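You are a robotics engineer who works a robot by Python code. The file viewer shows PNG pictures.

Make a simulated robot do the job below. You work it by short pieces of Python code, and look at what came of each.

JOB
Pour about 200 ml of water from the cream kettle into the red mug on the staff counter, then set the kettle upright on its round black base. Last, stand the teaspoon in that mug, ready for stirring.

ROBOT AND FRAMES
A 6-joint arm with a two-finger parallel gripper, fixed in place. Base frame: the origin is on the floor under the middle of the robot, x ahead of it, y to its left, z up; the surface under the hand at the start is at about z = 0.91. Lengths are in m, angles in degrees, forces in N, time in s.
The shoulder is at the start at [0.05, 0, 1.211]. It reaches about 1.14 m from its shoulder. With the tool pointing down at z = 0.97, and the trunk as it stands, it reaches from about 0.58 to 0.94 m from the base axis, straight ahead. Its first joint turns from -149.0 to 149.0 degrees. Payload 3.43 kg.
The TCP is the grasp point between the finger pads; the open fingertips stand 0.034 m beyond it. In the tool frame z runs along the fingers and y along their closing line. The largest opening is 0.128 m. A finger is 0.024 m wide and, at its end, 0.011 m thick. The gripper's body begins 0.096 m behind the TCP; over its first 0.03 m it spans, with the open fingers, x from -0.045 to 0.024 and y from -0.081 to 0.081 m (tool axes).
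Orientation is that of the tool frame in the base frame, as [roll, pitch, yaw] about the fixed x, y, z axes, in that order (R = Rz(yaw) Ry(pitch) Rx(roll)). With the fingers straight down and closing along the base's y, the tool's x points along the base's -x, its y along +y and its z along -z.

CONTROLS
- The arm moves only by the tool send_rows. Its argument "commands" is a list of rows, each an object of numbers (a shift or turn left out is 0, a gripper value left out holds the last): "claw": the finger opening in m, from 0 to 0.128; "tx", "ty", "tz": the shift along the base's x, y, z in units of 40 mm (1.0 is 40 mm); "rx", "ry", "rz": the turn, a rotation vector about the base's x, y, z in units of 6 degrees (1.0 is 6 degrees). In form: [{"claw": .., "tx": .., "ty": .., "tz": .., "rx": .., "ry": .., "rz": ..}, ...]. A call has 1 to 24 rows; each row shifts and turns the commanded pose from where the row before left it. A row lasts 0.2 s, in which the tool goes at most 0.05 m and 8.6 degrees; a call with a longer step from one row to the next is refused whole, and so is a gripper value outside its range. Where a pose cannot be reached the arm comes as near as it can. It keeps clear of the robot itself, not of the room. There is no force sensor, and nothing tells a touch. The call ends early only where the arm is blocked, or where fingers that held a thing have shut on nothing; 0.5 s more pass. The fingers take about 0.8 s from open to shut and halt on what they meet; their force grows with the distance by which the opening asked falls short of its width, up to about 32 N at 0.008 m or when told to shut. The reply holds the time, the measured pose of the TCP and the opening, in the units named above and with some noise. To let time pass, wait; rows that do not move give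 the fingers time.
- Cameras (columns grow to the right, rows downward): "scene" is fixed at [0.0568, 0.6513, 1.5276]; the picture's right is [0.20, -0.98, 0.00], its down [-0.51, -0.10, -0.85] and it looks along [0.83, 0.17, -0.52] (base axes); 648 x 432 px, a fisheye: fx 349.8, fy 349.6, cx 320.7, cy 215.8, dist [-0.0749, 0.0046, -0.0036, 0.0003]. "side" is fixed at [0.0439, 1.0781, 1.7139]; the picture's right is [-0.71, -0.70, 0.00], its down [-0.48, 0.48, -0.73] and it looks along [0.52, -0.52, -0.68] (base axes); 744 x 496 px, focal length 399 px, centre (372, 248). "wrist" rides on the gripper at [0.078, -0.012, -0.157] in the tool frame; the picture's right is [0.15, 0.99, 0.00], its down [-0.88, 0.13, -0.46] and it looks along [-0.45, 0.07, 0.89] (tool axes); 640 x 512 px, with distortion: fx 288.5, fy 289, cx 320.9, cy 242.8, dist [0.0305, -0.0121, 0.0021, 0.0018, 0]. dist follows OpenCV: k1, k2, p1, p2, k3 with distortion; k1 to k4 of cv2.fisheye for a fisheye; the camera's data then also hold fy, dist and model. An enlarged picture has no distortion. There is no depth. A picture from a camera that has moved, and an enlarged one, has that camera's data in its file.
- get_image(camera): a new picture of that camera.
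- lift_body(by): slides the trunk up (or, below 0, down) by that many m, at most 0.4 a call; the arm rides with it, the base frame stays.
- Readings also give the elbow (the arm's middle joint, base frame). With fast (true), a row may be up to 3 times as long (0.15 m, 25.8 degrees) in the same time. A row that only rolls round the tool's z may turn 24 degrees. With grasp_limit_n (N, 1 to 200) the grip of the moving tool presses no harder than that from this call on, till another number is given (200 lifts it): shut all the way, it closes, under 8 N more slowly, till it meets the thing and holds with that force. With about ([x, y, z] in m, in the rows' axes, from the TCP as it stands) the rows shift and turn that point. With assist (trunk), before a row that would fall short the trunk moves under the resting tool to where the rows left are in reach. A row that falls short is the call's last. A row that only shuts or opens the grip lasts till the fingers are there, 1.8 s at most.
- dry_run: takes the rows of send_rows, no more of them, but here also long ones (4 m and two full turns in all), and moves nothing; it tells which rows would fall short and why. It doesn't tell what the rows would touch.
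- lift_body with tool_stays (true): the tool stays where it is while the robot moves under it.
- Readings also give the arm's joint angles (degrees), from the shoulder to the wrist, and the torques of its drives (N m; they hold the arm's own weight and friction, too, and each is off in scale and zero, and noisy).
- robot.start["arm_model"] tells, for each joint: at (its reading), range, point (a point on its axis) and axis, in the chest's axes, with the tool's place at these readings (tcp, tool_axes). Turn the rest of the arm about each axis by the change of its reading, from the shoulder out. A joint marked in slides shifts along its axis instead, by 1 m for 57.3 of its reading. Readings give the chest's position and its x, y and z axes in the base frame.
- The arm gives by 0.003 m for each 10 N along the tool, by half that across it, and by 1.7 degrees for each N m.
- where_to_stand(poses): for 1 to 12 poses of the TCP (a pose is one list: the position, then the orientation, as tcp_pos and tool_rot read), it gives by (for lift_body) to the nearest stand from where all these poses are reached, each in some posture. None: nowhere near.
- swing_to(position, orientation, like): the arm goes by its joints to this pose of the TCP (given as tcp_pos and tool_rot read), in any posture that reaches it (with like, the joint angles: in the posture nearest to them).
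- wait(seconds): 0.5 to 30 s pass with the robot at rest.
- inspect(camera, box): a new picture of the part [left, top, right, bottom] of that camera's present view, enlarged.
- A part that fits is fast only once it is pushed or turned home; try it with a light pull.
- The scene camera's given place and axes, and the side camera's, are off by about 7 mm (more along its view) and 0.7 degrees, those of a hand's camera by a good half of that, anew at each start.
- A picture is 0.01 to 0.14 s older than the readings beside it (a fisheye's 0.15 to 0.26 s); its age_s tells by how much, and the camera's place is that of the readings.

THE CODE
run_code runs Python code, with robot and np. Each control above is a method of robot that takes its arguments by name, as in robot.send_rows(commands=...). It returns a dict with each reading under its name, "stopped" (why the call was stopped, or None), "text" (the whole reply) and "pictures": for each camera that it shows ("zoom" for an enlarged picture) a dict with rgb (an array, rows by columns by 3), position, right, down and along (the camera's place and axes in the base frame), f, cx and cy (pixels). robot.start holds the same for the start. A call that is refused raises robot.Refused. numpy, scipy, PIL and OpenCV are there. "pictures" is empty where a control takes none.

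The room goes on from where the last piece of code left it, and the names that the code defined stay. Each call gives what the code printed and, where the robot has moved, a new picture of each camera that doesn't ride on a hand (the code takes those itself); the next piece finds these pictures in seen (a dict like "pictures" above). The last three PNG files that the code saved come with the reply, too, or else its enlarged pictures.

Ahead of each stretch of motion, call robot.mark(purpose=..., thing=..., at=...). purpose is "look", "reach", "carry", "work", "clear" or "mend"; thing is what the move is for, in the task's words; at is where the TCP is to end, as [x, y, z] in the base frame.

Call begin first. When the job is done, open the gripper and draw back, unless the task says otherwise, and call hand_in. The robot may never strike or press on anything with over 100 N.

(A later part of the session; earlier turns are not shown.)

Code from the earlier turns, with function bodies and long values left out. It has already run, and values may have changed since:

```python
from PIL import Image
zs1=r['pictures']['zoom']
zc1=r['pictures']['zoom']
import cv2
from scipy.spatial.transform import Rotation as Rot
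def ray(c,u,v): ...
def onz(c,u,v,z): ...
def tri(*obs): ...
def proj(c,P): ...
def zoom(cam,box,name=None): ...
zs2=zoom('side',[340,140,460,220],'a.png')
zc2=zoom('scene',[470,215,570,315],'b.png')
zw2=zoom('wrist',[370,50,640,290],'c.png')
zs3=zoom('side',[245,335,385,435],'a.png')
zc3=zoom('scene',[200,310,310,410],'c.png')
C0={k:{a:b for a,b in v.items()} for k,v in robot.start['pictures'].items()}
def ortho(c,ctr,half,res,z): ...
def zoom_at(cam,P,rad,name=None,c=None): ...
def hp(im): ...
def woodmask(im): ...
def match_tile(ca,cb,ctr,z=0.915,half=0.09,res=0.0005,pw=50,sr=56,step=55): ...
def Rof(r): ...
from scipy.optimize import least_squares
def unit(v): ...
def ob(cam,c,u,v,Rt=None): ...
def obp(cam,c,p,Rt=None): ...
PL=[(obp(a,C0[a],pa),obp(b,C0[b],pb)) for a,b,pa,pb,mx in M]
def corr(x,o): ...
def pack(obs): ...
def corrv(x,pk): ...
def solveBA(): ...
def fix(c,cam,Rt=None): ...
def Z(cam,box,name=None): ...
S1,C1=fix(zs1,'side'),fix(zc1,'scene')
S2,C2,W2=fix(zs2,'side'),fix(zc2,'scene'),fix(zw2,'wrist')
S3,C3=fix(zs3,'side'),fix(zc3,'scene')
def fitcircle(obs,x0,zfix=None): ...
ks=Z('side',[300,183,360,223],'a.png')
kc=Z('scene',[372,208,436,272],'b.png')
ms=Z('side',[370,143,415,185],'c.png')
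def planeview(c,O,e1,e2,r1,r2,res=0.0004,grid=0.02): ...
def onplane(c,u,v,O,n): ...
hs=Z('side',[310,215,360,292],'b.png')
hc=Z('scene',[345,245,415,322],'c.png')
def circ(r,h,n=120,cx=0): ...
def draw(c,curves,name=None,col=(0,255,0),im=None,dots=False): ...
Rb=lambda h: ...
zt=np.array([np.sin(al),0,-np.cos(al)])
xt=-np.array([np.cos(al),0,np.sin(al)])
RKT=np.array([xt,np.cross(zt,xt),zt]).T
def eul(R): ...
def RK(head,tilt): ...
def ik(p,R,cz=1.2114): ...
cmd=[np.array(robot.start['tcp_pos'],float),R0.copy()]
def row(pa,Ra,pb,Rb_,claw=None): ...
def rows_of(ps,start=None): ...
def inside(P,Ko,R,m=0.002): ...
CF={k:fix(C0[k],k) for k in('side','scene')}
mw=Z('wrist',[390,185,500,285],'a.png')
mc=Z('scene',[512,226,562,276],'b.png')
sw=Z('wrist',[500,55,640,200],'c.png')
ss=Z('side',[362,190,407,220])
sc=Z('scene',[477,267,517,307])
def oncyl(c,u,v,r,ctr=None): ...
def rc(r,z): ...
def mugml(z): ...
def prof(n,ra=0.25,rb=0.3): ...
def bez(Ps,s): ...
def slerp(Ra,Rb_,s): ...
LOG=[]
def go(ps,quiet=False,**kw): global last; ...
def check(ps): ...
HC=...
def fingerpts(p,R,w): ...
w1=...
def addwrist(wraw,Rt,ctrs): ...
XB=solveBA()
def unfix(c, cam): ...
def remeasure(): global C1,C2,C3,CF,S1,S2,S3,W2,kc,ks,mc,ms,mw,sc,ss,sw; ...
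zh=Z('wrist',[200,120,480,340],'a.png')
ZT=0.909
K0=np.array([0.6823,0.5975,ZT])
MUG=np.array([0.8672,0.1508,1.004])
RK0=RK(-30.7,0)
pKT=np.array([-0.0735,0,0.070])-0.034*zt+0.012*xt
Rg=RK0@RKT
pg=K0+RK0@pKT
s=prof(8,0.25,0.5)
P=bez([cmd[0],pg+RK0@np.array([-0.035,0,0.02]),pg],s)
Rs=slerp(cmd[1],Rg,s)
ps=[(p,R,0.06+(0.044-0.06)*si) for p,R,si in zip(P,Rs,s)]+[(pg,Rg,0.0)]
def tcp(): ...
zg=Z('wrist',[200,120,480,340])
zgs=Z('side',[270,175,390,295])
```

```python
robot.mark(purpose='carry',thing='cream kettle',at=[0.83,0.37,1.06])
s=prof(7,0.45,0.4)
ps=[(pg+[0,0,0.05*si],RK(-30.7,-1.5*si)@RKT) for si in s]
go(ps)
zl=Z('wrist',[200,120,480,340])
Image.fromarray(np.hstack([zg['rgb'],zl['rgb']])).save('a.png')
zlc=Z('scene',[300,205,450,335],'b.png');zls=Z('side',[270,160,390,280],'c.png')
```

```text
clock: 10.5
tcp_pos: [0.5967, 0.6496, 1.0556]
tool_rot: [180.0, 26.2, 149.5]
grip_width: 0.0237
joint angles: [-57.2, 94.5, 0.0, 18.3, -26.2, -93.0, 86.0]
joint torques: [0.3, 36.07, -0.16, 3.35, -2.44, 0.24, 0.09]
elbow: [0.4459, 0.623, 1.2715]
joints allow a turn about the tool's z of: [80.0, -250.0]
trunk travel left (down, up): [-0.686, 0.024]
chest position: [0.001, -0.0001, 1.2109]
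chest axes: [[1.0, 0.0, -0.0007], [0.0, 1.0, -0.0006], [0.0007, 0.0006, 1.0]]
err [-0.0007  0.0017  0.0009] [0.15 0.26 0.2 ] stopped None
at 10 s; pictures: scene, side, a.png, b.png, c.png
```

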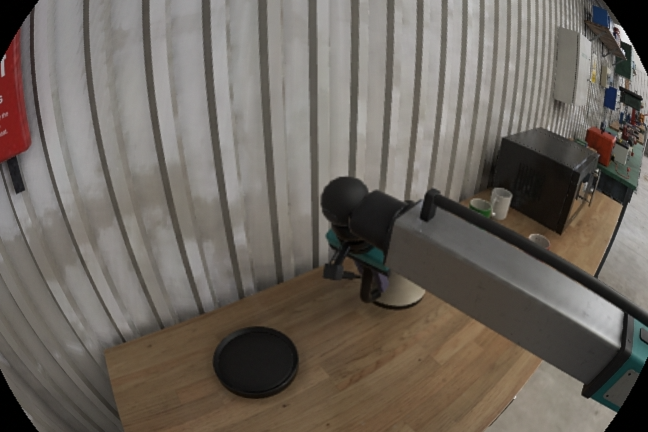

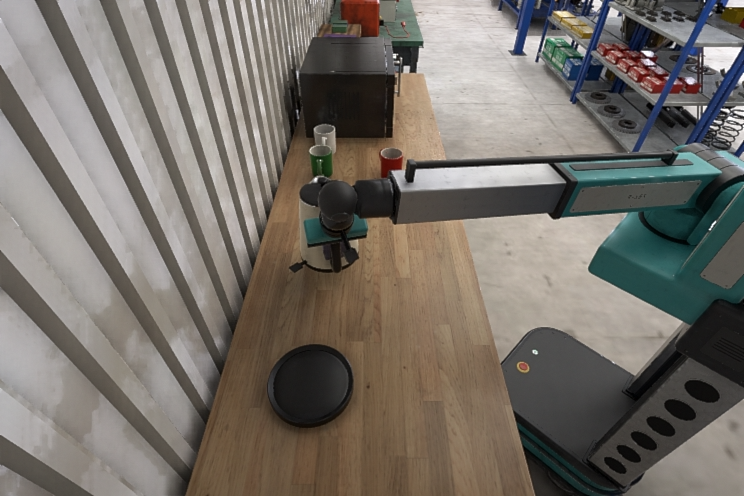

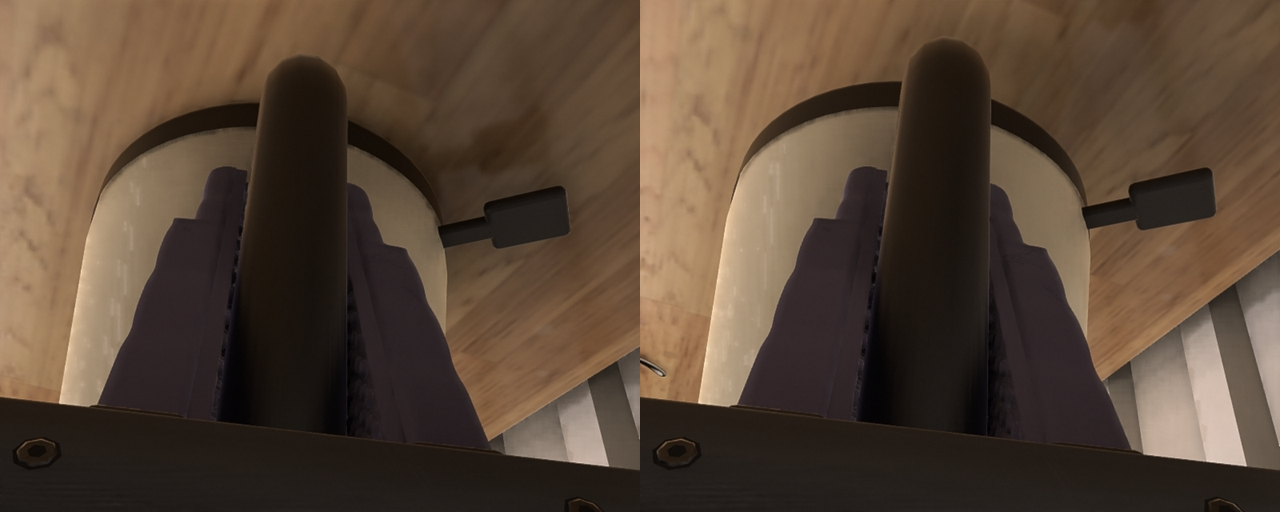

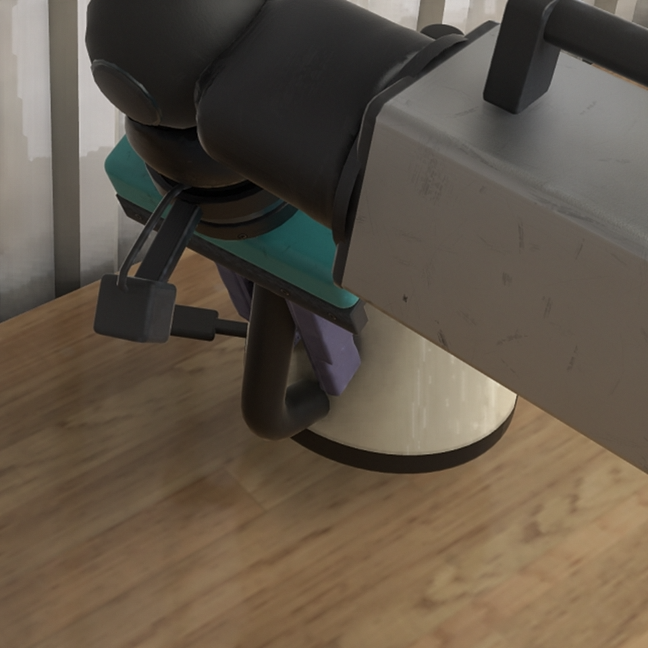

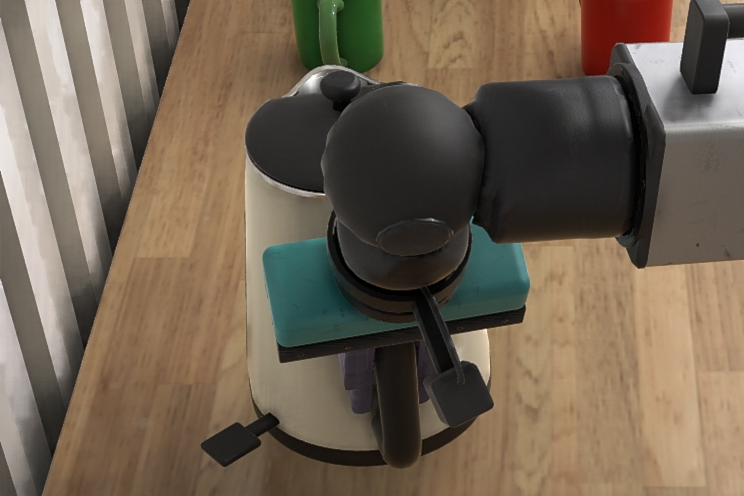

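```python
hs=fix(unfix(hs,'side'),'side');hc=fix(unfix(hc,'scene'),'scene')
toK=lambda p:(p-K0)@RK0
KP={}
for nm,o in {'sw_of':[(hs,89,411),(hc,54,314),(zg,569,233)],'sw_if':[(hs,144,377),(hc,134,322),(zg,495,249)],'sw_in':[(hs,179,408),(hc,128,372),(zg,487,204)],'sw_on':[(hs,124,445),(hc,43,364),(zg,565,186)],
  'knob':[(S1,348,90),(C1,388,94)],'hL':[(S1,349,199),(C1,257,203)],'hR':[(S1,397,193),(C1,321,229)]}.items():
    p,e=tri(*o);KP[nm]=toK(p);print(nm,KP[nm],e)
def fitK(pts,circs,Ko,R,prior=(0.02,0.2)):
    def res(x):
        Rr=R@Rot.from_rotvec(x[3:]).as_matrix();o_=Ko+x[:3];out=[]
        for c,u,v,q in pts:
            o,d=ray(c,u,v);out+=list(np.cross(o_+Rr@(KP[q] if isinstance(q,str) else q)-o,d))
        for c,uvs,r,h in circs:
            Cc=o_+circ(r,h,1500)@Rr.T
            for u,v in uvs:
                o,d=ray(c,u,v);D=np.linalg.norm(np.cross(Cc-o,d),axis=1);i=D.argmin();t=Cc[(i+1)%1499]-Cc[i-1]
                out.append((Cc[i]-o)@unit(np.cross(d,t)))
        return np.r_[np.array(out)/0.0007,x[:3]/prior[0],x[3:]/prior[1]]
    s=least_squares(res,np.zeros(6),x_scale=[.01]*3+[.1]*3,diff_step=None)
    print('fit rms mm',np.std(s.fun[:-6])*0.7)
    return Ko+s.x[:3],R@Rot.from_rotvec(s.x[3:]).as_matrix()
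def hdt(R): return Rot.from_matrix(R).as_euler('xyz',degrees=True)[::-1].round(2)  # heading, tilt, roll
Ka,Ra=fitK([(zg,569,233,'sw_of'),(zg,495,249,'sw_if'),(zg,487,204,'sw_in'),(zg,565,186,'sw_on'),(zg,307,55,toK(onplane(zg,307,55,K0-0.121*RK0[:,0],RK0[:,0])))],[(zg,[(250,127),(190,135),(130,168),(355,146),(410,183)],0.078,0.016)],K0,RK0)
print(Ka-K0,hdt(Ra))
KP['hb']=toK(onz(zg,307,55,ZT+0.045));print(KP['hb'])
Kw,Rw=fitK([(zl,575,215,'sw_of'),(zl,500,230,'sw_if'),(zl,492,185,'sw_in'),(zl,571,168,'sw_on'),(zl,309,38,'hb')],[(zl,[(250,106),(190,115),(130,148),(355,124),(410,159)],0.078,0.016)],K0+[0,0,0.05],RK0,prior=(0.005,0.1))
print('from wrist',Kw,hdt(Rw))
Kf,Rf=fitK([(zls,201,446,'sw_of'),(zls,237,422,'sw_if'),(zls,261,442,'sw_in'),(zls,225,465,'sw_on'),(zls,341,86,'knob')],[(zls,[(350,452),(300,438),(450,428),(480,395)],0.078,0.016),(zlc,[(410,455),(350,447),(470,443),(505,418)],0.078,0.016),(zls,[(245,138),(270,177),(315,195)],0.0598,0.1945)],K0+[0,0,0.05],RK0)
print('from fixed',Kf,hdt(Rf))
p,R=tcp();print('tool in kettle',(p-Kf)@Rf,(p-Kw)@Rw,pKT)
# spout outline
for u,v in[(125,193),(160,165),(200,118),(235,95),(270,89),(305,95),(350,113),(400,138),(440,149)]:
    print(toK(onz(ks,u,v,ZT+0.1945)),toK(onz(ks,u,v,ZT+0.2)))
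for u,v in[(380,176),(410,174),(440,180),(458,196),(468,220),(482,251)]:
    print('c',toK(onz(kc,u,v,ZT+0.1945)),toK(onz(kc,u,v,ZT+0.2)))
draw(zl,[Kw+circ(0.078,0.016)@Rw.T],'a.png')
```

```text
sw_of [-0.0535  0.114   0.0235] [0.0001, 0.0004, 0.0002]
sw_if [-0.039   0.09    0.0235] [0.0005, 0.0003, 0.0002]
sw_in [-0.0589  0.0783  0.0213] [0.0003, 0.001, 0.0013]
sw_on [-0.0746  0.1022  0.022 ] [0.0004, 0.0002, 0.0004]
knob [0.0135 0.     0.221 ] [0.0001, 0.0001]
hL [-0.0634  0.0135  0.2   ] [0.0008, 0.0008]
hR [-0.06   -0.0146  0.1975] [0.0003, 0.0003]
fit rms mm 0.3267969395227072
[ 0.0033  0.0005 -0.0032] [-30.14  -0.38   1.06]
[-0.1278 -0.0006  0.045 ]
fit rms mm 0.32713320421505493
from wrist [0.6819 0.601  0.9536] [-29.83   1.64   1.02]
fit rms mm 0.5905451722175694
from fixed [0.6762 0.6022 0.9562] [-30.35   2.11   0.32]
tool in kettle [-0.0962  0.0013  0.0959] [-0.101   0.0015  0.0991] [-0.0987  0.      0.0957]
[0.0512 0.0323 0.1945] [0.0436 0.0328 0.2   ]
[0.0593 0.0239 0.1945] [0.0515 0.0245 0.2   ]
[0.074  0.0133 0.1945] [0.0662 0.014  0.2   ]
[0.0806 0.0049 0.1945] [0.0727 0.0057 0.2   ]
[ 0.081  -0.0026  0.1945] [ 0.0731 -0.0018  0.2   ]
[ 0.0771 -0.0095  0.1945] [ 0.0691 -0.0086  0.2   ]
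[ 0.0683 -0.0176  0.1945] [ 0.0605 -0.0167  0.2   ]
[ 0.0569 -0.0263  0.1945] [ 0.0491 -0.0252  0.2   ]
[ 0.051  -0.0337  0.1945] [ 0.0433 -0.0326  0.2   ]
c [0.0719 0.0159 0.1945] [0.0636 0.0122 0.2   ]
c [0.0794 0.0092 0.1945] [0.071  0.0055 0.2   ]
c [0.0825 0.0002 0.1945] [ 0.0741 -0.0034  0.2   ]
c [ 0.0776 -0.0088  0.1945] [ 0.0692 -0.0122  0.2   ]
c [ 0.0668 -0.0178  0.1945] [ 0.0585 -0.0211  0.2   ]
c [ 0.0536 -0.0293  0.1945] [ 0.0455 -0.0325  0.2   ]
at 10 s; pictures: a.png
```

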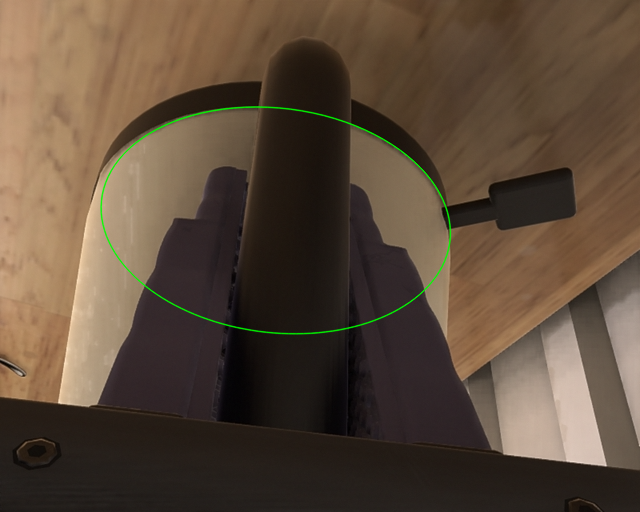

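```python
def setgrip(alpha,p):
    global RKT,pKT
    a=np.radians(alpha);z_=np.array([np.sin(a),0,-np.cos(a)]);x_=-np.array([np.cos(a),0,np.sin(a)]);RKT=np.array([x_,np.cross(z_,x_),z_]).T;pKT=np.array(p,float)
setgrip(28.2,[-0.0962,0.0005,0.096]);LIP=np.array([0.081,0,0.1945])
g=np.mgrid[-0.08:0.085:0.0015,-0.08:0.08:0.0015,0.018:0.1945:0.0015].reshape(3,-1).T;g=g+np.random.uniform(-.00075,.00075,g.shape)
gi=g[np.hypot(g[:,0],g[:,1])<Rb(g[:,2])-0.002]
def Vk(t,lip=(0.079,0.1945)):
    t=np.radians(t);return (gi[:,2]*np.cos(t)-gi[:,0]*np.sin(t)<lip[1]*np.cos(t)-lip[0]*np.sin(t)).sum()*0.0015**3*1e6
for t in range(35,100,5):print(t,round(Vk(t)),round(Vk(t,(0.058,0.1945))),round(max(Vk(t),Vk(t,(0.062,0.15)))))
aa,hh=np.meshgrid(np.linspace(-np.pi,np.pi,120),np.linspace(0,0.1945,50))
rr=Rb(hh)+0.022*np.exp(-(aa/0.33)**2)*np.clip((hh-0.12)/0.0745,0,1)
KS=np.c_[(rr*np.cos(aa)).ravel(),(rr*np.sin(aa)).ravel(),hh.ravel()]
KS=np.r_[KS,[KP['sw_of'],KP['sw_on']],HC]
def clear(Ko,R):
    P=Ko+KS@R.T;out=[P[:,2].min()-ZT]
    for c,r in((MUG,0.04),(np.array([1.058,0.314,1.005]),0.075)):
        dr=np.maximum(np.hypot(*(P[:,:2]-c[:2]).T)-r,0);dz=np.maximum(P[:,2]-c[2],0);out.append(np.hypot(dr,dz).min())
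    return np.round(out,3)
HEAD=-80;hd=RK(HEAD,0)[:,0]
def tool(Ko,R): return (Ko+R@pKT,R@RKT)
def lipz(t): return np.interp(t,[35,45,50,55,60,65,70,80,90],[1.098,1.076,1.064,1.050,1.036,1.027,1.024,1.022,1.022])
LOFF=np.zeros(3)
def pourK(t):
    R=RK(HEAD,t);return np.r_[MUG[:2],lipz(t)]-0.016*hd+LOFF-R@LIP,R
for t in range(40,96,5):print(t,clear(*pourK(t)),ik(*tool(*pourK(t))))
```

```text
35 1836 2018 1836
40 1686 1911 1686
45 1501 1781 1501
50 1267 1616 1267
55 1007 1400 1007
60 765 1163 765
65 550 933 550
70 364 720 376
75 211 526 273
80 92 352 182
85 18 202 105
90 0 80 43
95 0 3 3
40 [0.03  0.048 0.072] [21.645 10.337  0.863 11.662 97.761]
45 [0.03  0.046 0.074] [19.989 10.452  0.859 16.671 97.144]
50 [0.031 0.04  0.076] [18.253 10.35   0.854 21.712 96.567]
55 [0.031 0.032 0.076] [16.451  9.953  0.85  26.775 95.991]
60 [0.031 0.022 0.077] [14.598  9.386  0.845 31.853 95.562]
65 [0.037 0.016 0.078] [12.713  8.981  0.843 36.955 95.566]
70 [0.05  0.016 0.08 ] [10.813  8.805  0.841 42.079 96.014]
75 [0.065 0.017 0.084] [ 8.917  8.593  0.841 47.205 96.656]
80 [0.081 0.018 0.088] [ 7.043  8.21   0.841 52.313 97.379]
85 [0.097 0.018 0.094] [ 5.21   7.729  0.842 57.404 98.214]
90 [0.113 0.018 0.1  ] [ 3.435  7.086  0.843 62.462 99.108]
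95 [0.113 0.018 0.106] [  1.732   6.291   0.845  67.482 100.052]
at 10 s; pictures: none, as the robot has not moved
```

```python
def curK():
    R=cmd[1]@RKT.T;return cmd[0]-R@pKT,R
sm=lambda x:(lambda y:y*y*(3-2*y))(np.clip(x,0,1))
Ks,Rs_=curK();h0,t0,_=hdt(Rs_);print(Ks,h0,t0)
Ke,Re=pourK(50);CM=np.array([0,0,0.09])
s=prof(22,0.25,0.3)
a=Ks+Rs_@CM;b=Ke+Re@CM
P=bez([a,a+[0.03,-0.07,0.01],b-0.1*hd+[0,0,0.005],b],s)
ps=[]
for p,si in zip(P,s):
    R=RK(h0+(HEAD-h0)*np.sin(si*np.pi/2),t0+(50-t0)*si**2.0);Ko=p-R@CM;ps.append(tool(Ko,R));print(hdt(R),clear(Ko,R),ik(*ps[-1]))
if check(ps):
    robot.mark(purpose='carry',thing='cream kettle',at=ps[-1][0].tolist())
    go(ps)
    pc=Z('scene',[440,170,580,300],'a.png');pss=Z('side',[315,100,450,215],'b.png');pw=Z('wrist',[200,120,480,340])
    Image.fromarray(np.hstack([zl['rgb'],pw['rgb']])).save('c.png')
```

```text
[0.6774 0.5998 0.9559] -30.7 1.7
[-30.98   1.7    0.  ] [0.045 0.367 0.32 ] [ 57.17    4.347   0.84  -26.525  93.064]
[-31.96   1.71   0.  ] [0.045 0.362 0.317] [ 56.924   4.381   0.841 -26.533  93.421]
[-34.11   1.79  -0.  ] [0.046 0.353 0.308] [ 56.344   4.461   0.844 -26.482  94.196]
[-37.53   2.08  -0.  ] [0.047 0.338 0.295] [ 55.322   4.609   0.849 -26.212  95.394]
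[-41.87   2.72   0.  ] [0.048 0.32  0.278] [ 53.862   4.842   0.857 -25.534  96.837]
[-46.48   3.78  -0.  ] [0.049 0.301 0.261] [ 52.116   5.151   0.865 -24.399  98.237]
[-50.93   5.2    0.  ] [0.048 0.282 0.243] [ 50.221   5.521   0.873 -22.869  99.425]
[-55.19   6.99   0.  ] [0.048 0.264 0.226] [ 48.191   5.947   0.88  -20.965 100.362]
[-59.22   9.15   0.  ] [0.046 0.245 0.209] [ 46.04    6.423   0.885 -18.711 101.018]
[-62.98  11.68   0.  ] [0.044 0.226 0.191] [ 43.776   6.941   0.889 -16.126 101.377]
[-66.44  14.58   0.  ] [0.042 0.206 0.174] [ 41.404   7.49    0.891 -13.224 101.435]
[-69.56  17.84   0.  ] [0.04  0.186 0.158] [ 38.921   8.056   0.892 -10.01  101.204]
[-72.32  21.48   0.  ] [0.038 0.164 0.142] [ 36.324   8.621   0.891  -6.481 100.712]
[-74.69  25.48   0.  ] [0.036 0.142 0.126] [ 33.601   9.162   0.887  -2.621 100.006]
[-76.64  29.85   0.  ] [0.034 0.12  0.112] [30.738  9.653  0.882  1.599 99.155]
[-78.15  34.59   0.  ] [0.032 0.098 0.1  ] [27.722 10.057  0.876  6.213 98.253]
[-79.17  39.36  -0.  ] [0.031 0.078 0.089] [24.745 10.321  0.869 10.926 97.468]
[-79.71  43.58   0.  ] [0.031 0.062 0.082] [22.147 10.428  0.863 15.16  96.944]
[-79.93  46.78   0.  ] [0.031 0.051 0.078] [20.197 10.426  0.859 18.412 96.686]
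[-79.99  48.77  -0.  ] [0.031 0.044 0.077] [18.996 10.388  0.856 20.445 96.595]
[-80.    49.69   0.  ] [0.031 0.041 0.076] [18.44  10.36   0.855 21.393 96.572]
[-80.  50.   0.] [0.031 0.04  0.076] [18.253 10.35   0.854 21.712 96.567]
max step 0.027096093939450033 4.975964783728739 every row is in reach
clock: 15.8
tcp_pos: [0.8312, 0.3536, 1.1371]
tool_rot: [-179.9, -21.4, 99.8]
grip_width: 0.0237
joint angles: [-18.4, 100.5, 0.0, 19.1, 21.4, -96.9, 101.7]
joint torques: [0.21, 35.66, -0.18, 7.08, 1.05, 0.29, 0.13]
elbow: [0.7528, 0.2318, 1.3496]
joints allow a turn about the tool's z of: [70.0, -270.0]
trunk travel left (down, up): [-0.686, 0.024]
chest position: [0.0012, -0.0004, 1.2109]
chest axes: [[1.0, 0.0, -0.0009], [0.0, 1.0, -0.0003], [0.0009, 0.0003, 1.0]]
err [-0.0008  0.0005  0.0007] [-0.41  0.02 -0.16] stopped None
at 16 s; pictures: scene, side, a.png, b.png, c.png
```

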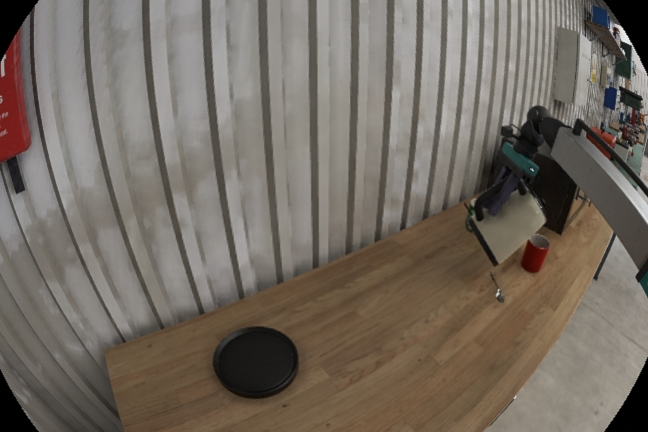

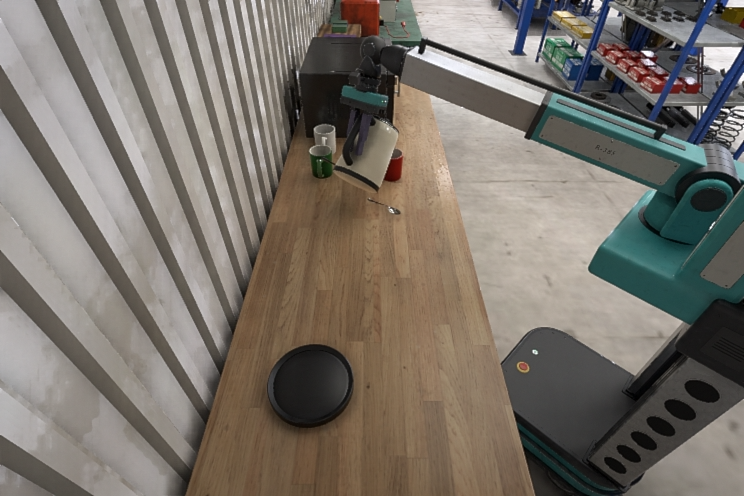

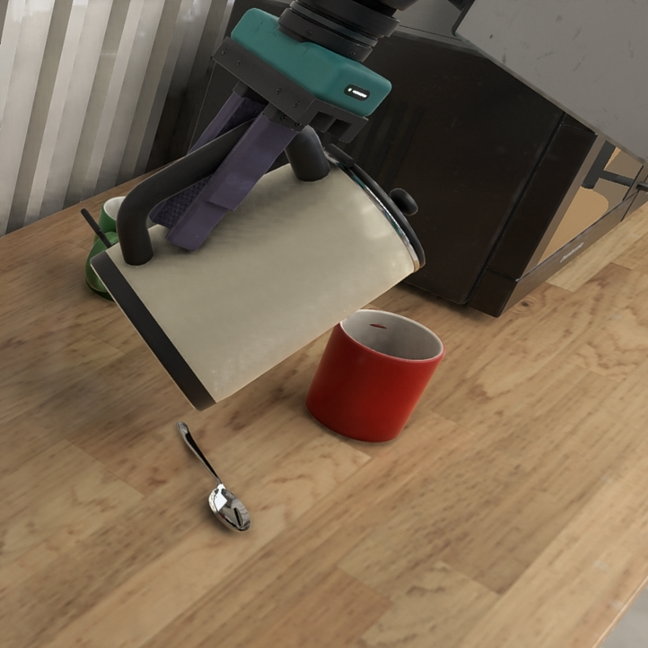

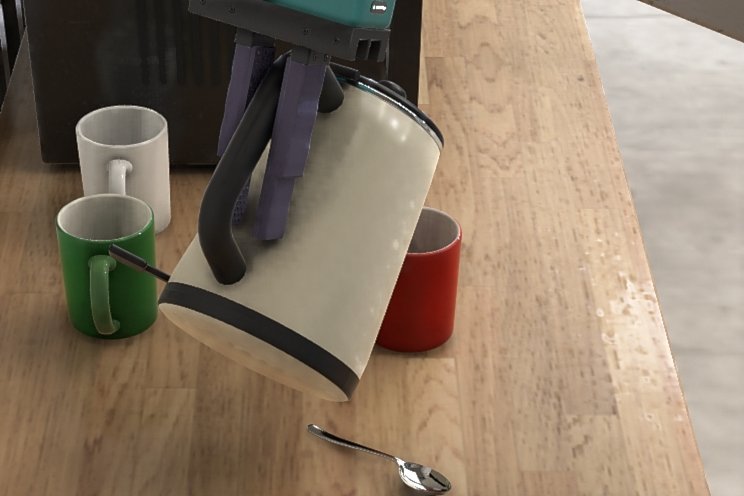

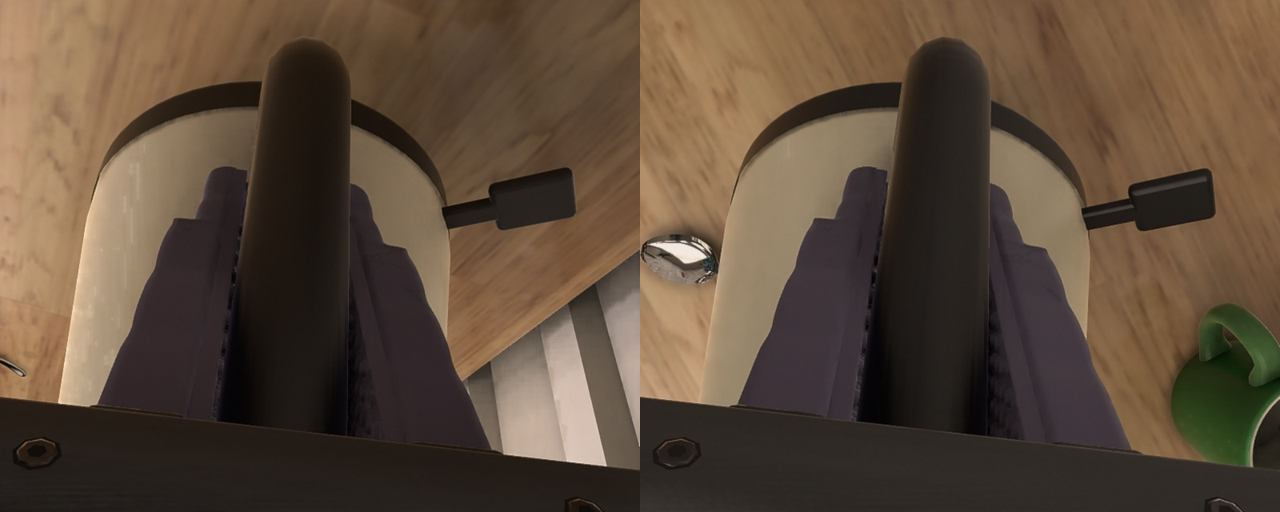

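```python
Kp,Rp=fitK([(pc,404,202,'knob')],[(pc,[(107,252),(217,402),(163,331)],0.078,0.016),(pss,[(167,283),(230,298),(300,335),(359,379)],0.078,0.016),(pc,[(419,268),(385,209)],0.0598,0.1945),(pss,[(443,146),(400,101),(365,83)],0.0598,0.1945)],*pourK(50),prior=(0.005,0.03))
print(Kp,hdt(Rp),'lip',Kp+Rp@LIP,'planned',pourK(50)[0]+pourK(50)[1]@LIP)
def kcurves(Ko,R): return [Ko+circ(r,h)@R.T for r,h in((0.077,0),(0.078,0.016),(0.0598,0.1945))]+[Ko+HC@R.T,(Ko+R@KP['knob'])[None],(Ko+R@LIP)[None]]
im=draw(pc,kcurves(*pourK(50)));draw(pc,kcurves(Kp,Rp),'a.png',(255,0,255),im)
im=draw(pss,kcurves(*pourK(50)));draw(pss,kcurves(Kp,Rp),'b.png',(255,0,255),im)
MB=[512,216,562,266]
m0=Z('scene',MB,'c.png')
```

```text
fit rms mm 0.5695639960948317
[0.8291 0.3633 1.0035] [-80.16  49.31  -0.12] lip [0.8637 0.166  1.0689] planned [0.8644 0.1666 1.064 ]
at 16 s; pictures: a.png, b.png, c.png
```

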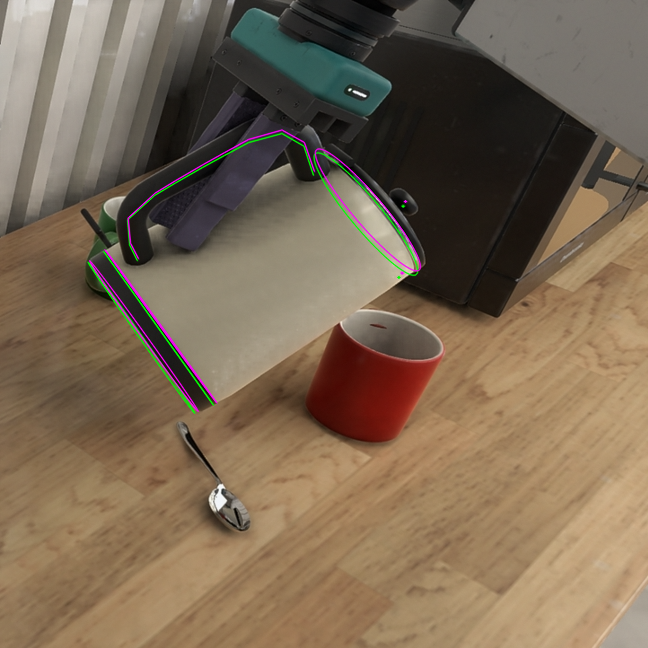

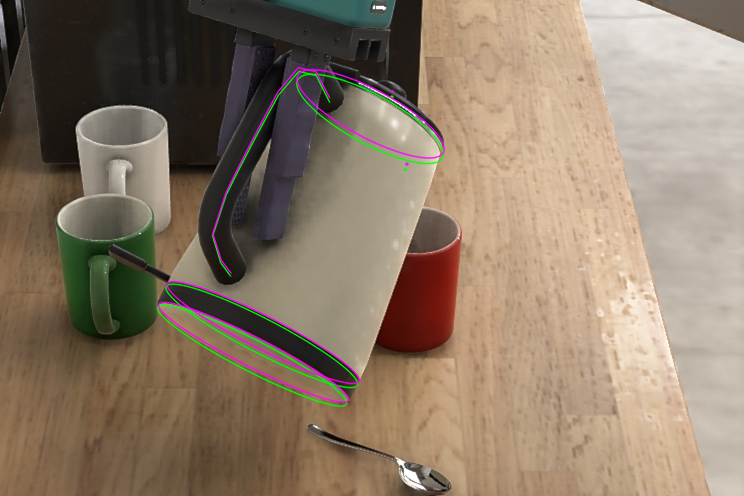

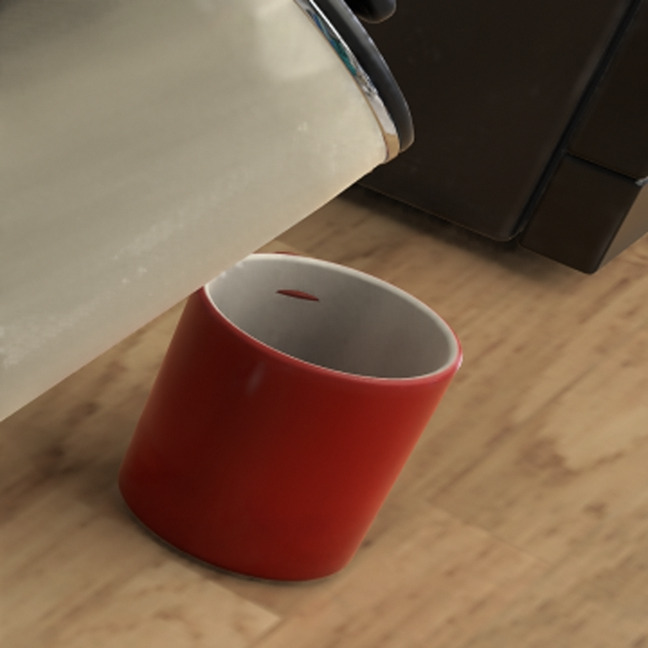

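```python
TILT=50.;PIC=[]
def tiltto(t,n,ra=0.2,rb=0.35,hold=0,off=None):
    global TILT,LOFF
    s=prof(n,ra,rb);o0=LOFF.copy();o1=o0 if off is None else np.array(off,float);ps=[]
    for si in s:
        LOFF=o0+(o1-o0)*si;ps.append(tool(*pourK(TILT+(t-TILT)*si)))
    ps+=[ps[-1]]*hold
    r=go(ps,quiet=True);TILT=t
    z=Z('scene',MB);PIC.append((t,r['clock'],z))
    print(t,'clock',r['clock'],'tilt read',hdt(Rof(r['tool_rot'])@RKT.T),r['joint torques'],r['grip_width']);return z
robot.mark(purpose='work',thing='cream kettle, pouring water into the red mug',at=tool(*pourK(72))[0].tolist())
z=tiltto(61,9,off=[0.0005,0,-0.002]);Image.fromarray(z['rgb']).save('a.png')
```

```text
61 clock 18.0 tilt read [-80.3  61.2  -0. ] [0.15, 36.1, -0.22, 6.02, 1.57, 0.27, 0.08] 0.0237
at 18 s; pictures: scene, side, a.png
```

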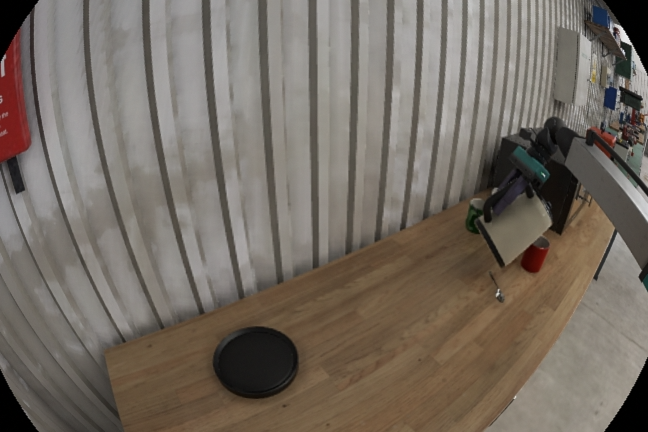

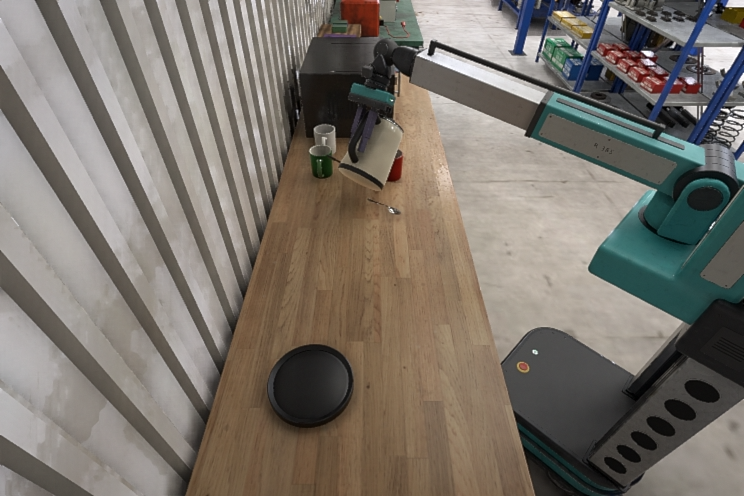

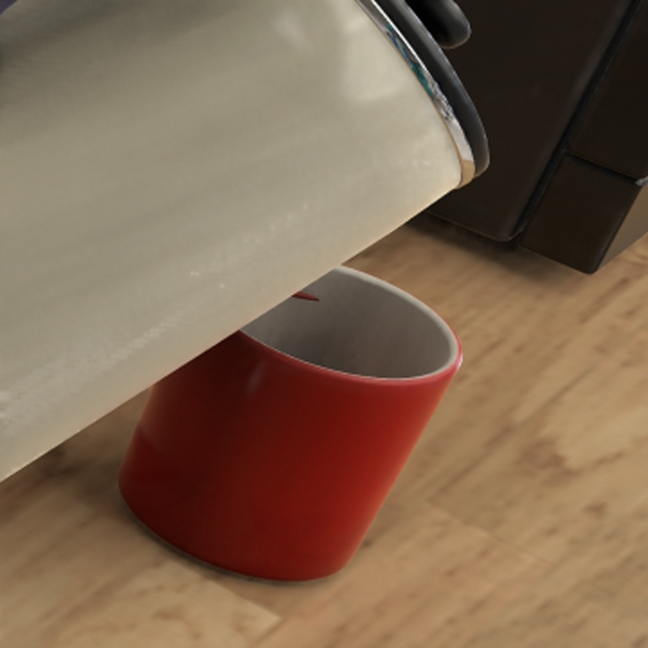

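```python
def lipz(t): return np.interp(t,[35,45,50,55,60,61,65,70,80,90],[1.098,1.076,1.064,1.050,1.036,1.0342,1.031,1.028,1.025,1.024])
mask=np.zeros(m0['rgb'].shape[:2],np.uint8);cv2.fillPoly(mask,[np.round(proj(m0,rc(0.0345,1.004))).astype(np.int32)],1)
def change(z,t):
    Ko,R=pourK(t);uv=proj(z,Ko+[0,0,0.003]+KS@R.T);km=np.zeros_like(mask);cv2.fillConvexPoly(km,cv2.convexHull(np.round(uv).astype(np.int32)),1)
    km=cv2.dilate(km,np.ones((7,7),np.uint8));mk=(mask>0)&(km==0)
    f=lambda im:cv2.GaussianBlur(im.astype(np.float32),(0,0),1.5)
    d=f(z['rgb'])-f(PIC[0][2]['rgb']);d-=np.median(d[mk],axis=0);d=np.abs(d).max(2)
    return float(np.percentile(d[mk&REFM],99.5)),mk
REFM=np.ones_like(mask,bool);REFM=change(z,61)[1]
print(proj(z,[[0.865,0.164,zz] for zz in(1.03,1.02,1.01,1.0,0.99,0.98)]))
print('noise',change(Z('scene',MB),61)[0])
def crop(z):return cv2.resize(z['rgb'][200:420,190:490],None,fx=2,fy=2,interpolation=cv2.INTER_CUBIC)
ims=[]
for t in(64,67):
    z=tiltto(t,4,0,0.3);c=change(z,t)[0];print('change',c);ims.append(crop(z))
    if c>8:break
Image.fromarray(np.hstack(ims)).save('a.png')
```

```text
[[317.3987 255.0281]
 [306.501  278.2238]
 [295.7356 301.1382]
 [285.0999 323.7764]
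 [274.5917 346.1433]
 [264.2086 368.2437]]
noise 1.041615605354309
64 clock 19.0 tilt read [-80.42  63.8   -0.55] [0.51, 35.03, -0.37, 6.22, 1.83, 0.21, 0.08] 0.0238
change 59.00518035888672
at 19 s; pictures: scene, side, a.png
```

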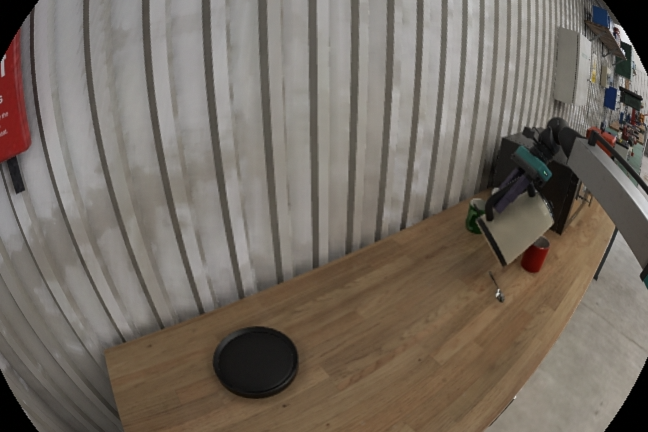

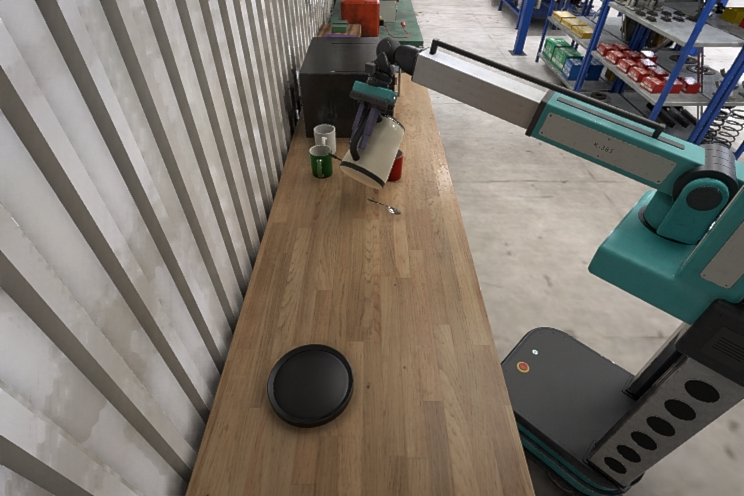

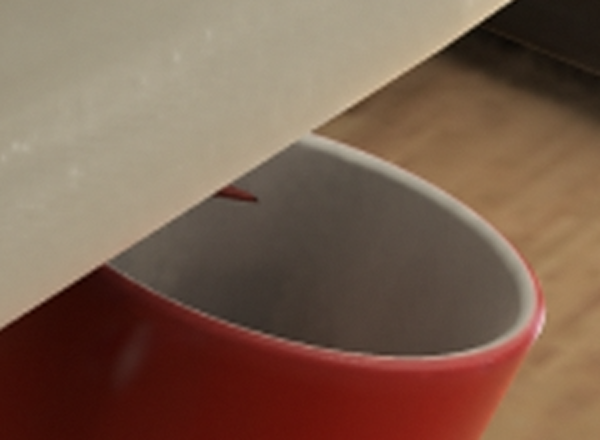

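```python
z2=Z('scene',MB)
def dimg(a,b): return {'rgb':np.clip(128+4*(a['rgb'].astype(int)-b['rgb'].astype(int)),0,255).astype(np.uint8)}
mk=change(z2,64)[1]
Image.fromarray(np.vstack([np.hstack([crop(PIC[0][2]),crop(z2)]),np.hstack([crop(dimg(z2,PIC[0][2])),crop({'rgb':(z2['rgb']*(0.5+0.5*mk[...,None])).astype(np.uint8)})])])).save('a.png')
```

```text
at 19 s; pictures: a.png
```

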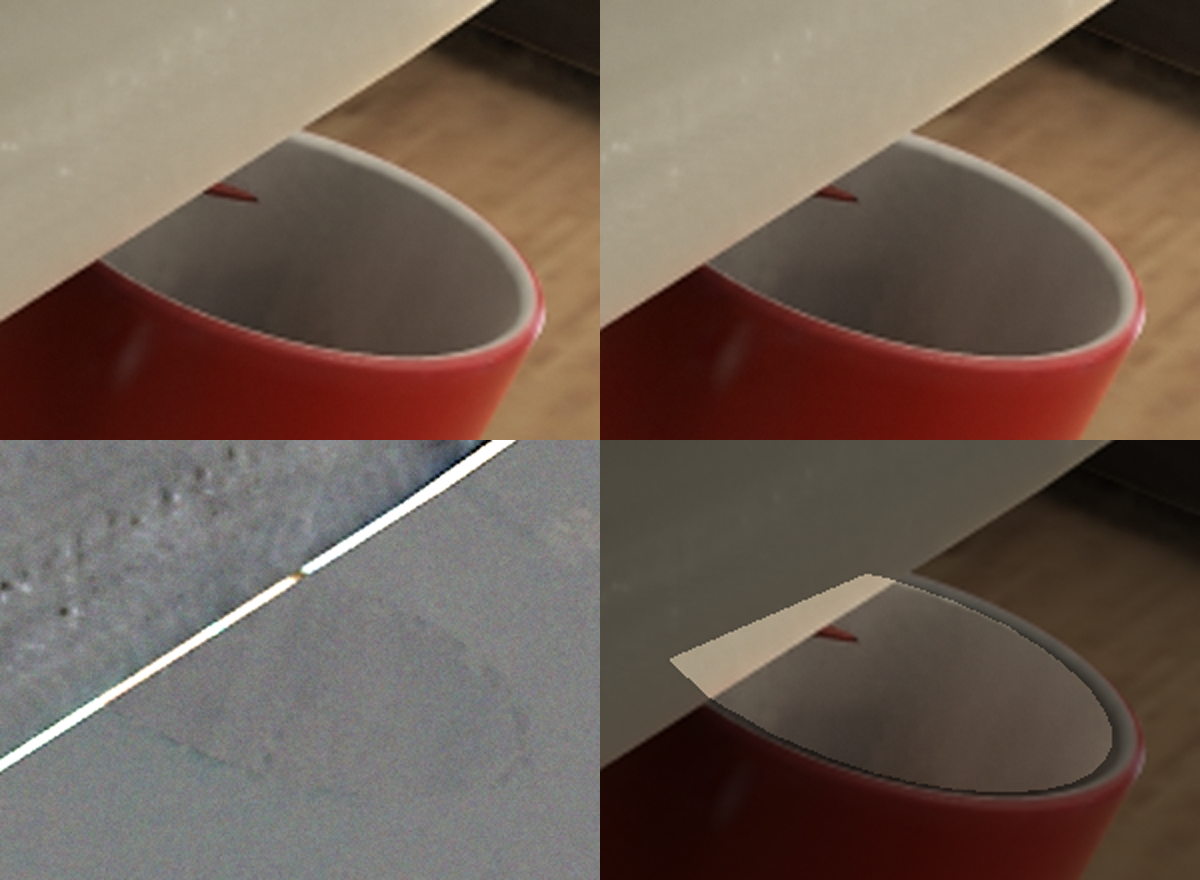

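```python
pc2=Z('scene',[440,170,580,300]);ps2=Z('side',[315,100,450,215]);pw2=Z('wrist',[200,120,480,340])
draw(pc2,kcurves(*pourK(64)),'a.png');draw(ps2,kcurves(*pourK(64)),'b.png')
Image.fromarray(np.hstack([pw['rgb'],pw2['rgb']])).save('c.png')
```

```text
at 19 s; pictures: a.png, b.png, c.png
```

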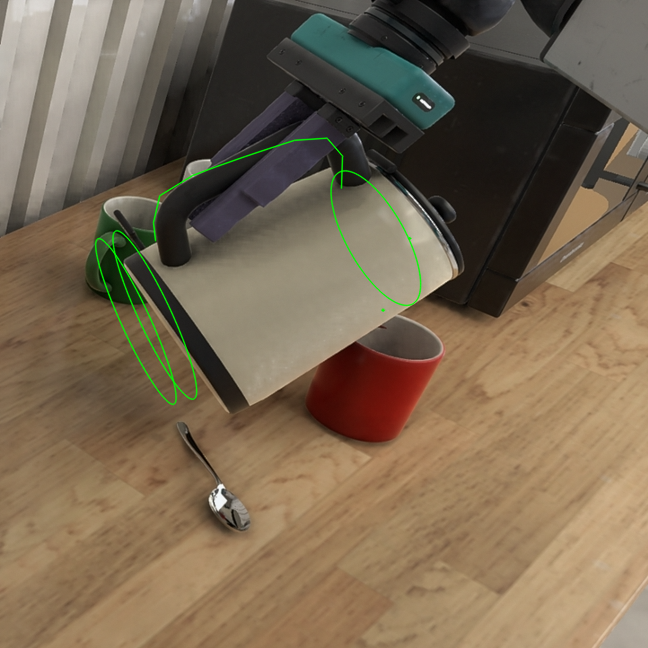

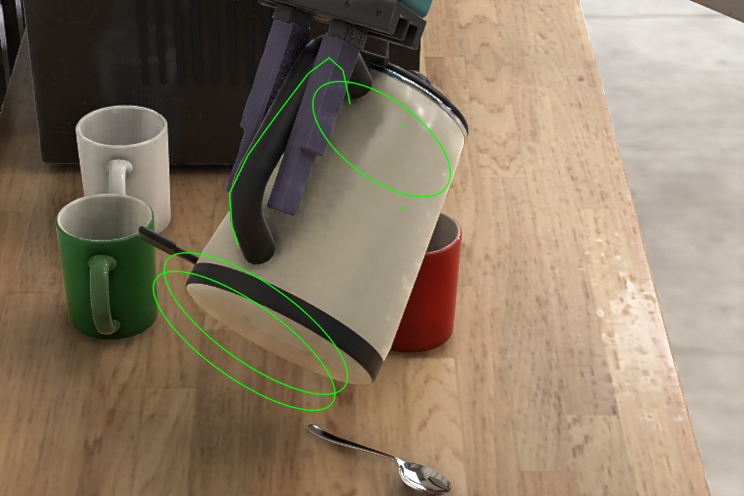

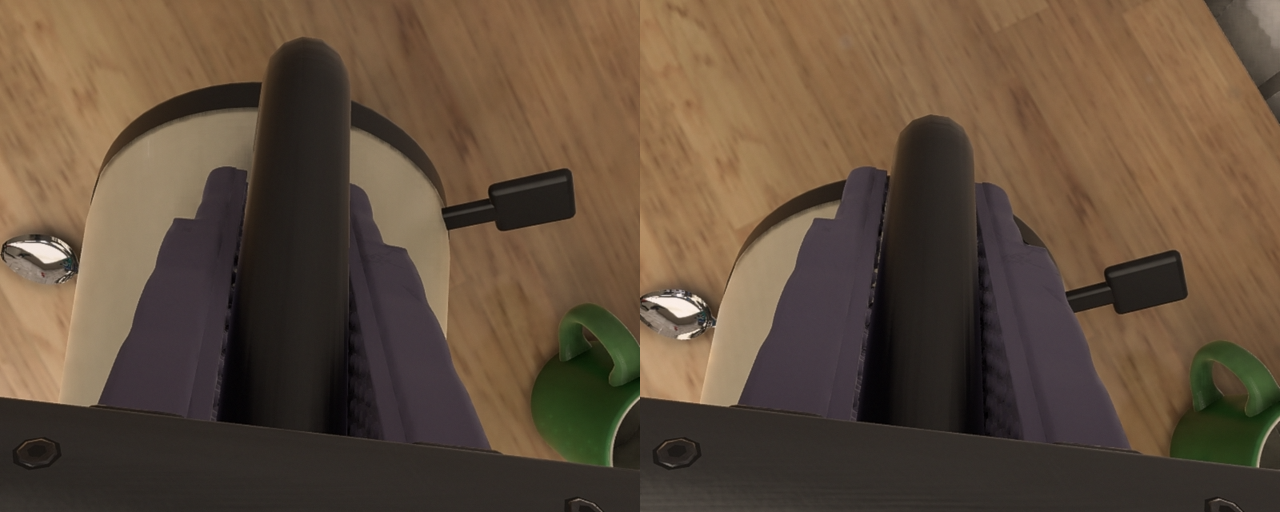

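```python
Kq,Rq=fitK([(pc2,444,209,'knob')],[(pc2,[(141,253),(251,404),(205,325)],0.078,0.016),(ps2,[(202,261),(260,280),(330,317),(384,362)],0.078,0.016),(pc2,[(457,277),(415,205)],0.0598,0.1945),(ps2,[(467,135),(425,92),(390,70)],0.0598,0.1945)],pourK(53)[0]+0.03*hd,pourK(53)[1],prior=(0.02,0.1))
print(Kq,hdt(Rq),'lip',Kq+Rq@LIP,(Kq+Rq@LIP-MUG)@hd,clear(Kq,Rq))
draw(pc2,kcurves(Kq,Rq),'a.png');draw(ps2,kcurves(Kq,Rq),'b.png')
p1,R1=np.array(LOG[3]['tcp_pos']),Rof(LOG[3]['tool_rot']);p2,R2=tcp()
A1=Rp.T@R1;a1=(p1-Kp)@Rp;A2=Rq.T@R2;a2=(p2-Kq)@Rq
alpha=lambda A:np.degrees(np.arctan2(A[0,2],-A[2,2]))
print(a1,alpha(A1),a2,alpha(A2))
ix=[0,2];q=np.linalg.solve((A1-A2)[np.ix_(ix,ix)],(a2-a1)[ix]);q=np.array([q[0],0,q[1]]);print('pivot tool',q,'kettle',a1+A1@q)
Z('scene',[470,180,540,235],'c.png')
for l in LOG:print(l['clock'],l['joint angles'],l['joint torques'],l['grip_width'])
```

```text
fit rms mm 1.4798295824477619
[0.8349 0.3322 1.0009] [-79.43  51.37  -0.16] lip [0.8726 0.1332 1.0591] 0.0182246541343502 [0.03  0.02  0.068]
[-0.0948  0.0002  0.0946] 27.906715128230182 [-0.112  -0.0003  0.0903] 15.764674675092031
pivot tool [-0.0111  0.     -0.0829] kettle [-0.1239  0.0002  0.1731]
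4.9 [-62.5, 95.2, 0.0, 18.2, -25.1, -96.0, 90.3] [0.62, 25.59, -0.35, 2.45, -0.44, 0.09, 0.04] 0.0598
8.1 [-57.0, 91.1, 0.0, 18.2, -25.2, -90.1, 87.6] [-0.49, 27.43, -0.24, 1.08, -0.62, 0.33, 0.09] 0.0237
10.5 [-57.2, 94.5, 0.0, 18.3, -26.2, -93.0, 86.0] [0.3, 36.07, -0.16, 3.35, -2.44, 0.24, 0.09] 0.0237
15.8 [-18.4, 100.5, 0.0, 19.1, 21.4, -96.9, 101.7] [0.21, 35.66, -0.18, 7.08, 1.05, 0.29, 0.13] 0.0237
18.0 [-14.2, 99.3, 0.0, 18.5, 33.0, -95.5, 98.6] [0.15, 36.1, -0.22, 6.02, 1.57, 0.27, 0.08] 0.0237
19.0 [-13.2, 99.3, 0.0, 18.5, 35.7, -95.8, 98.2] [0.51, 35.03, -0.37, 6.22, 1.83, 0.21, 0.08] 0.0238
at 19 s; pictures: a.png, b.png, c.png
```

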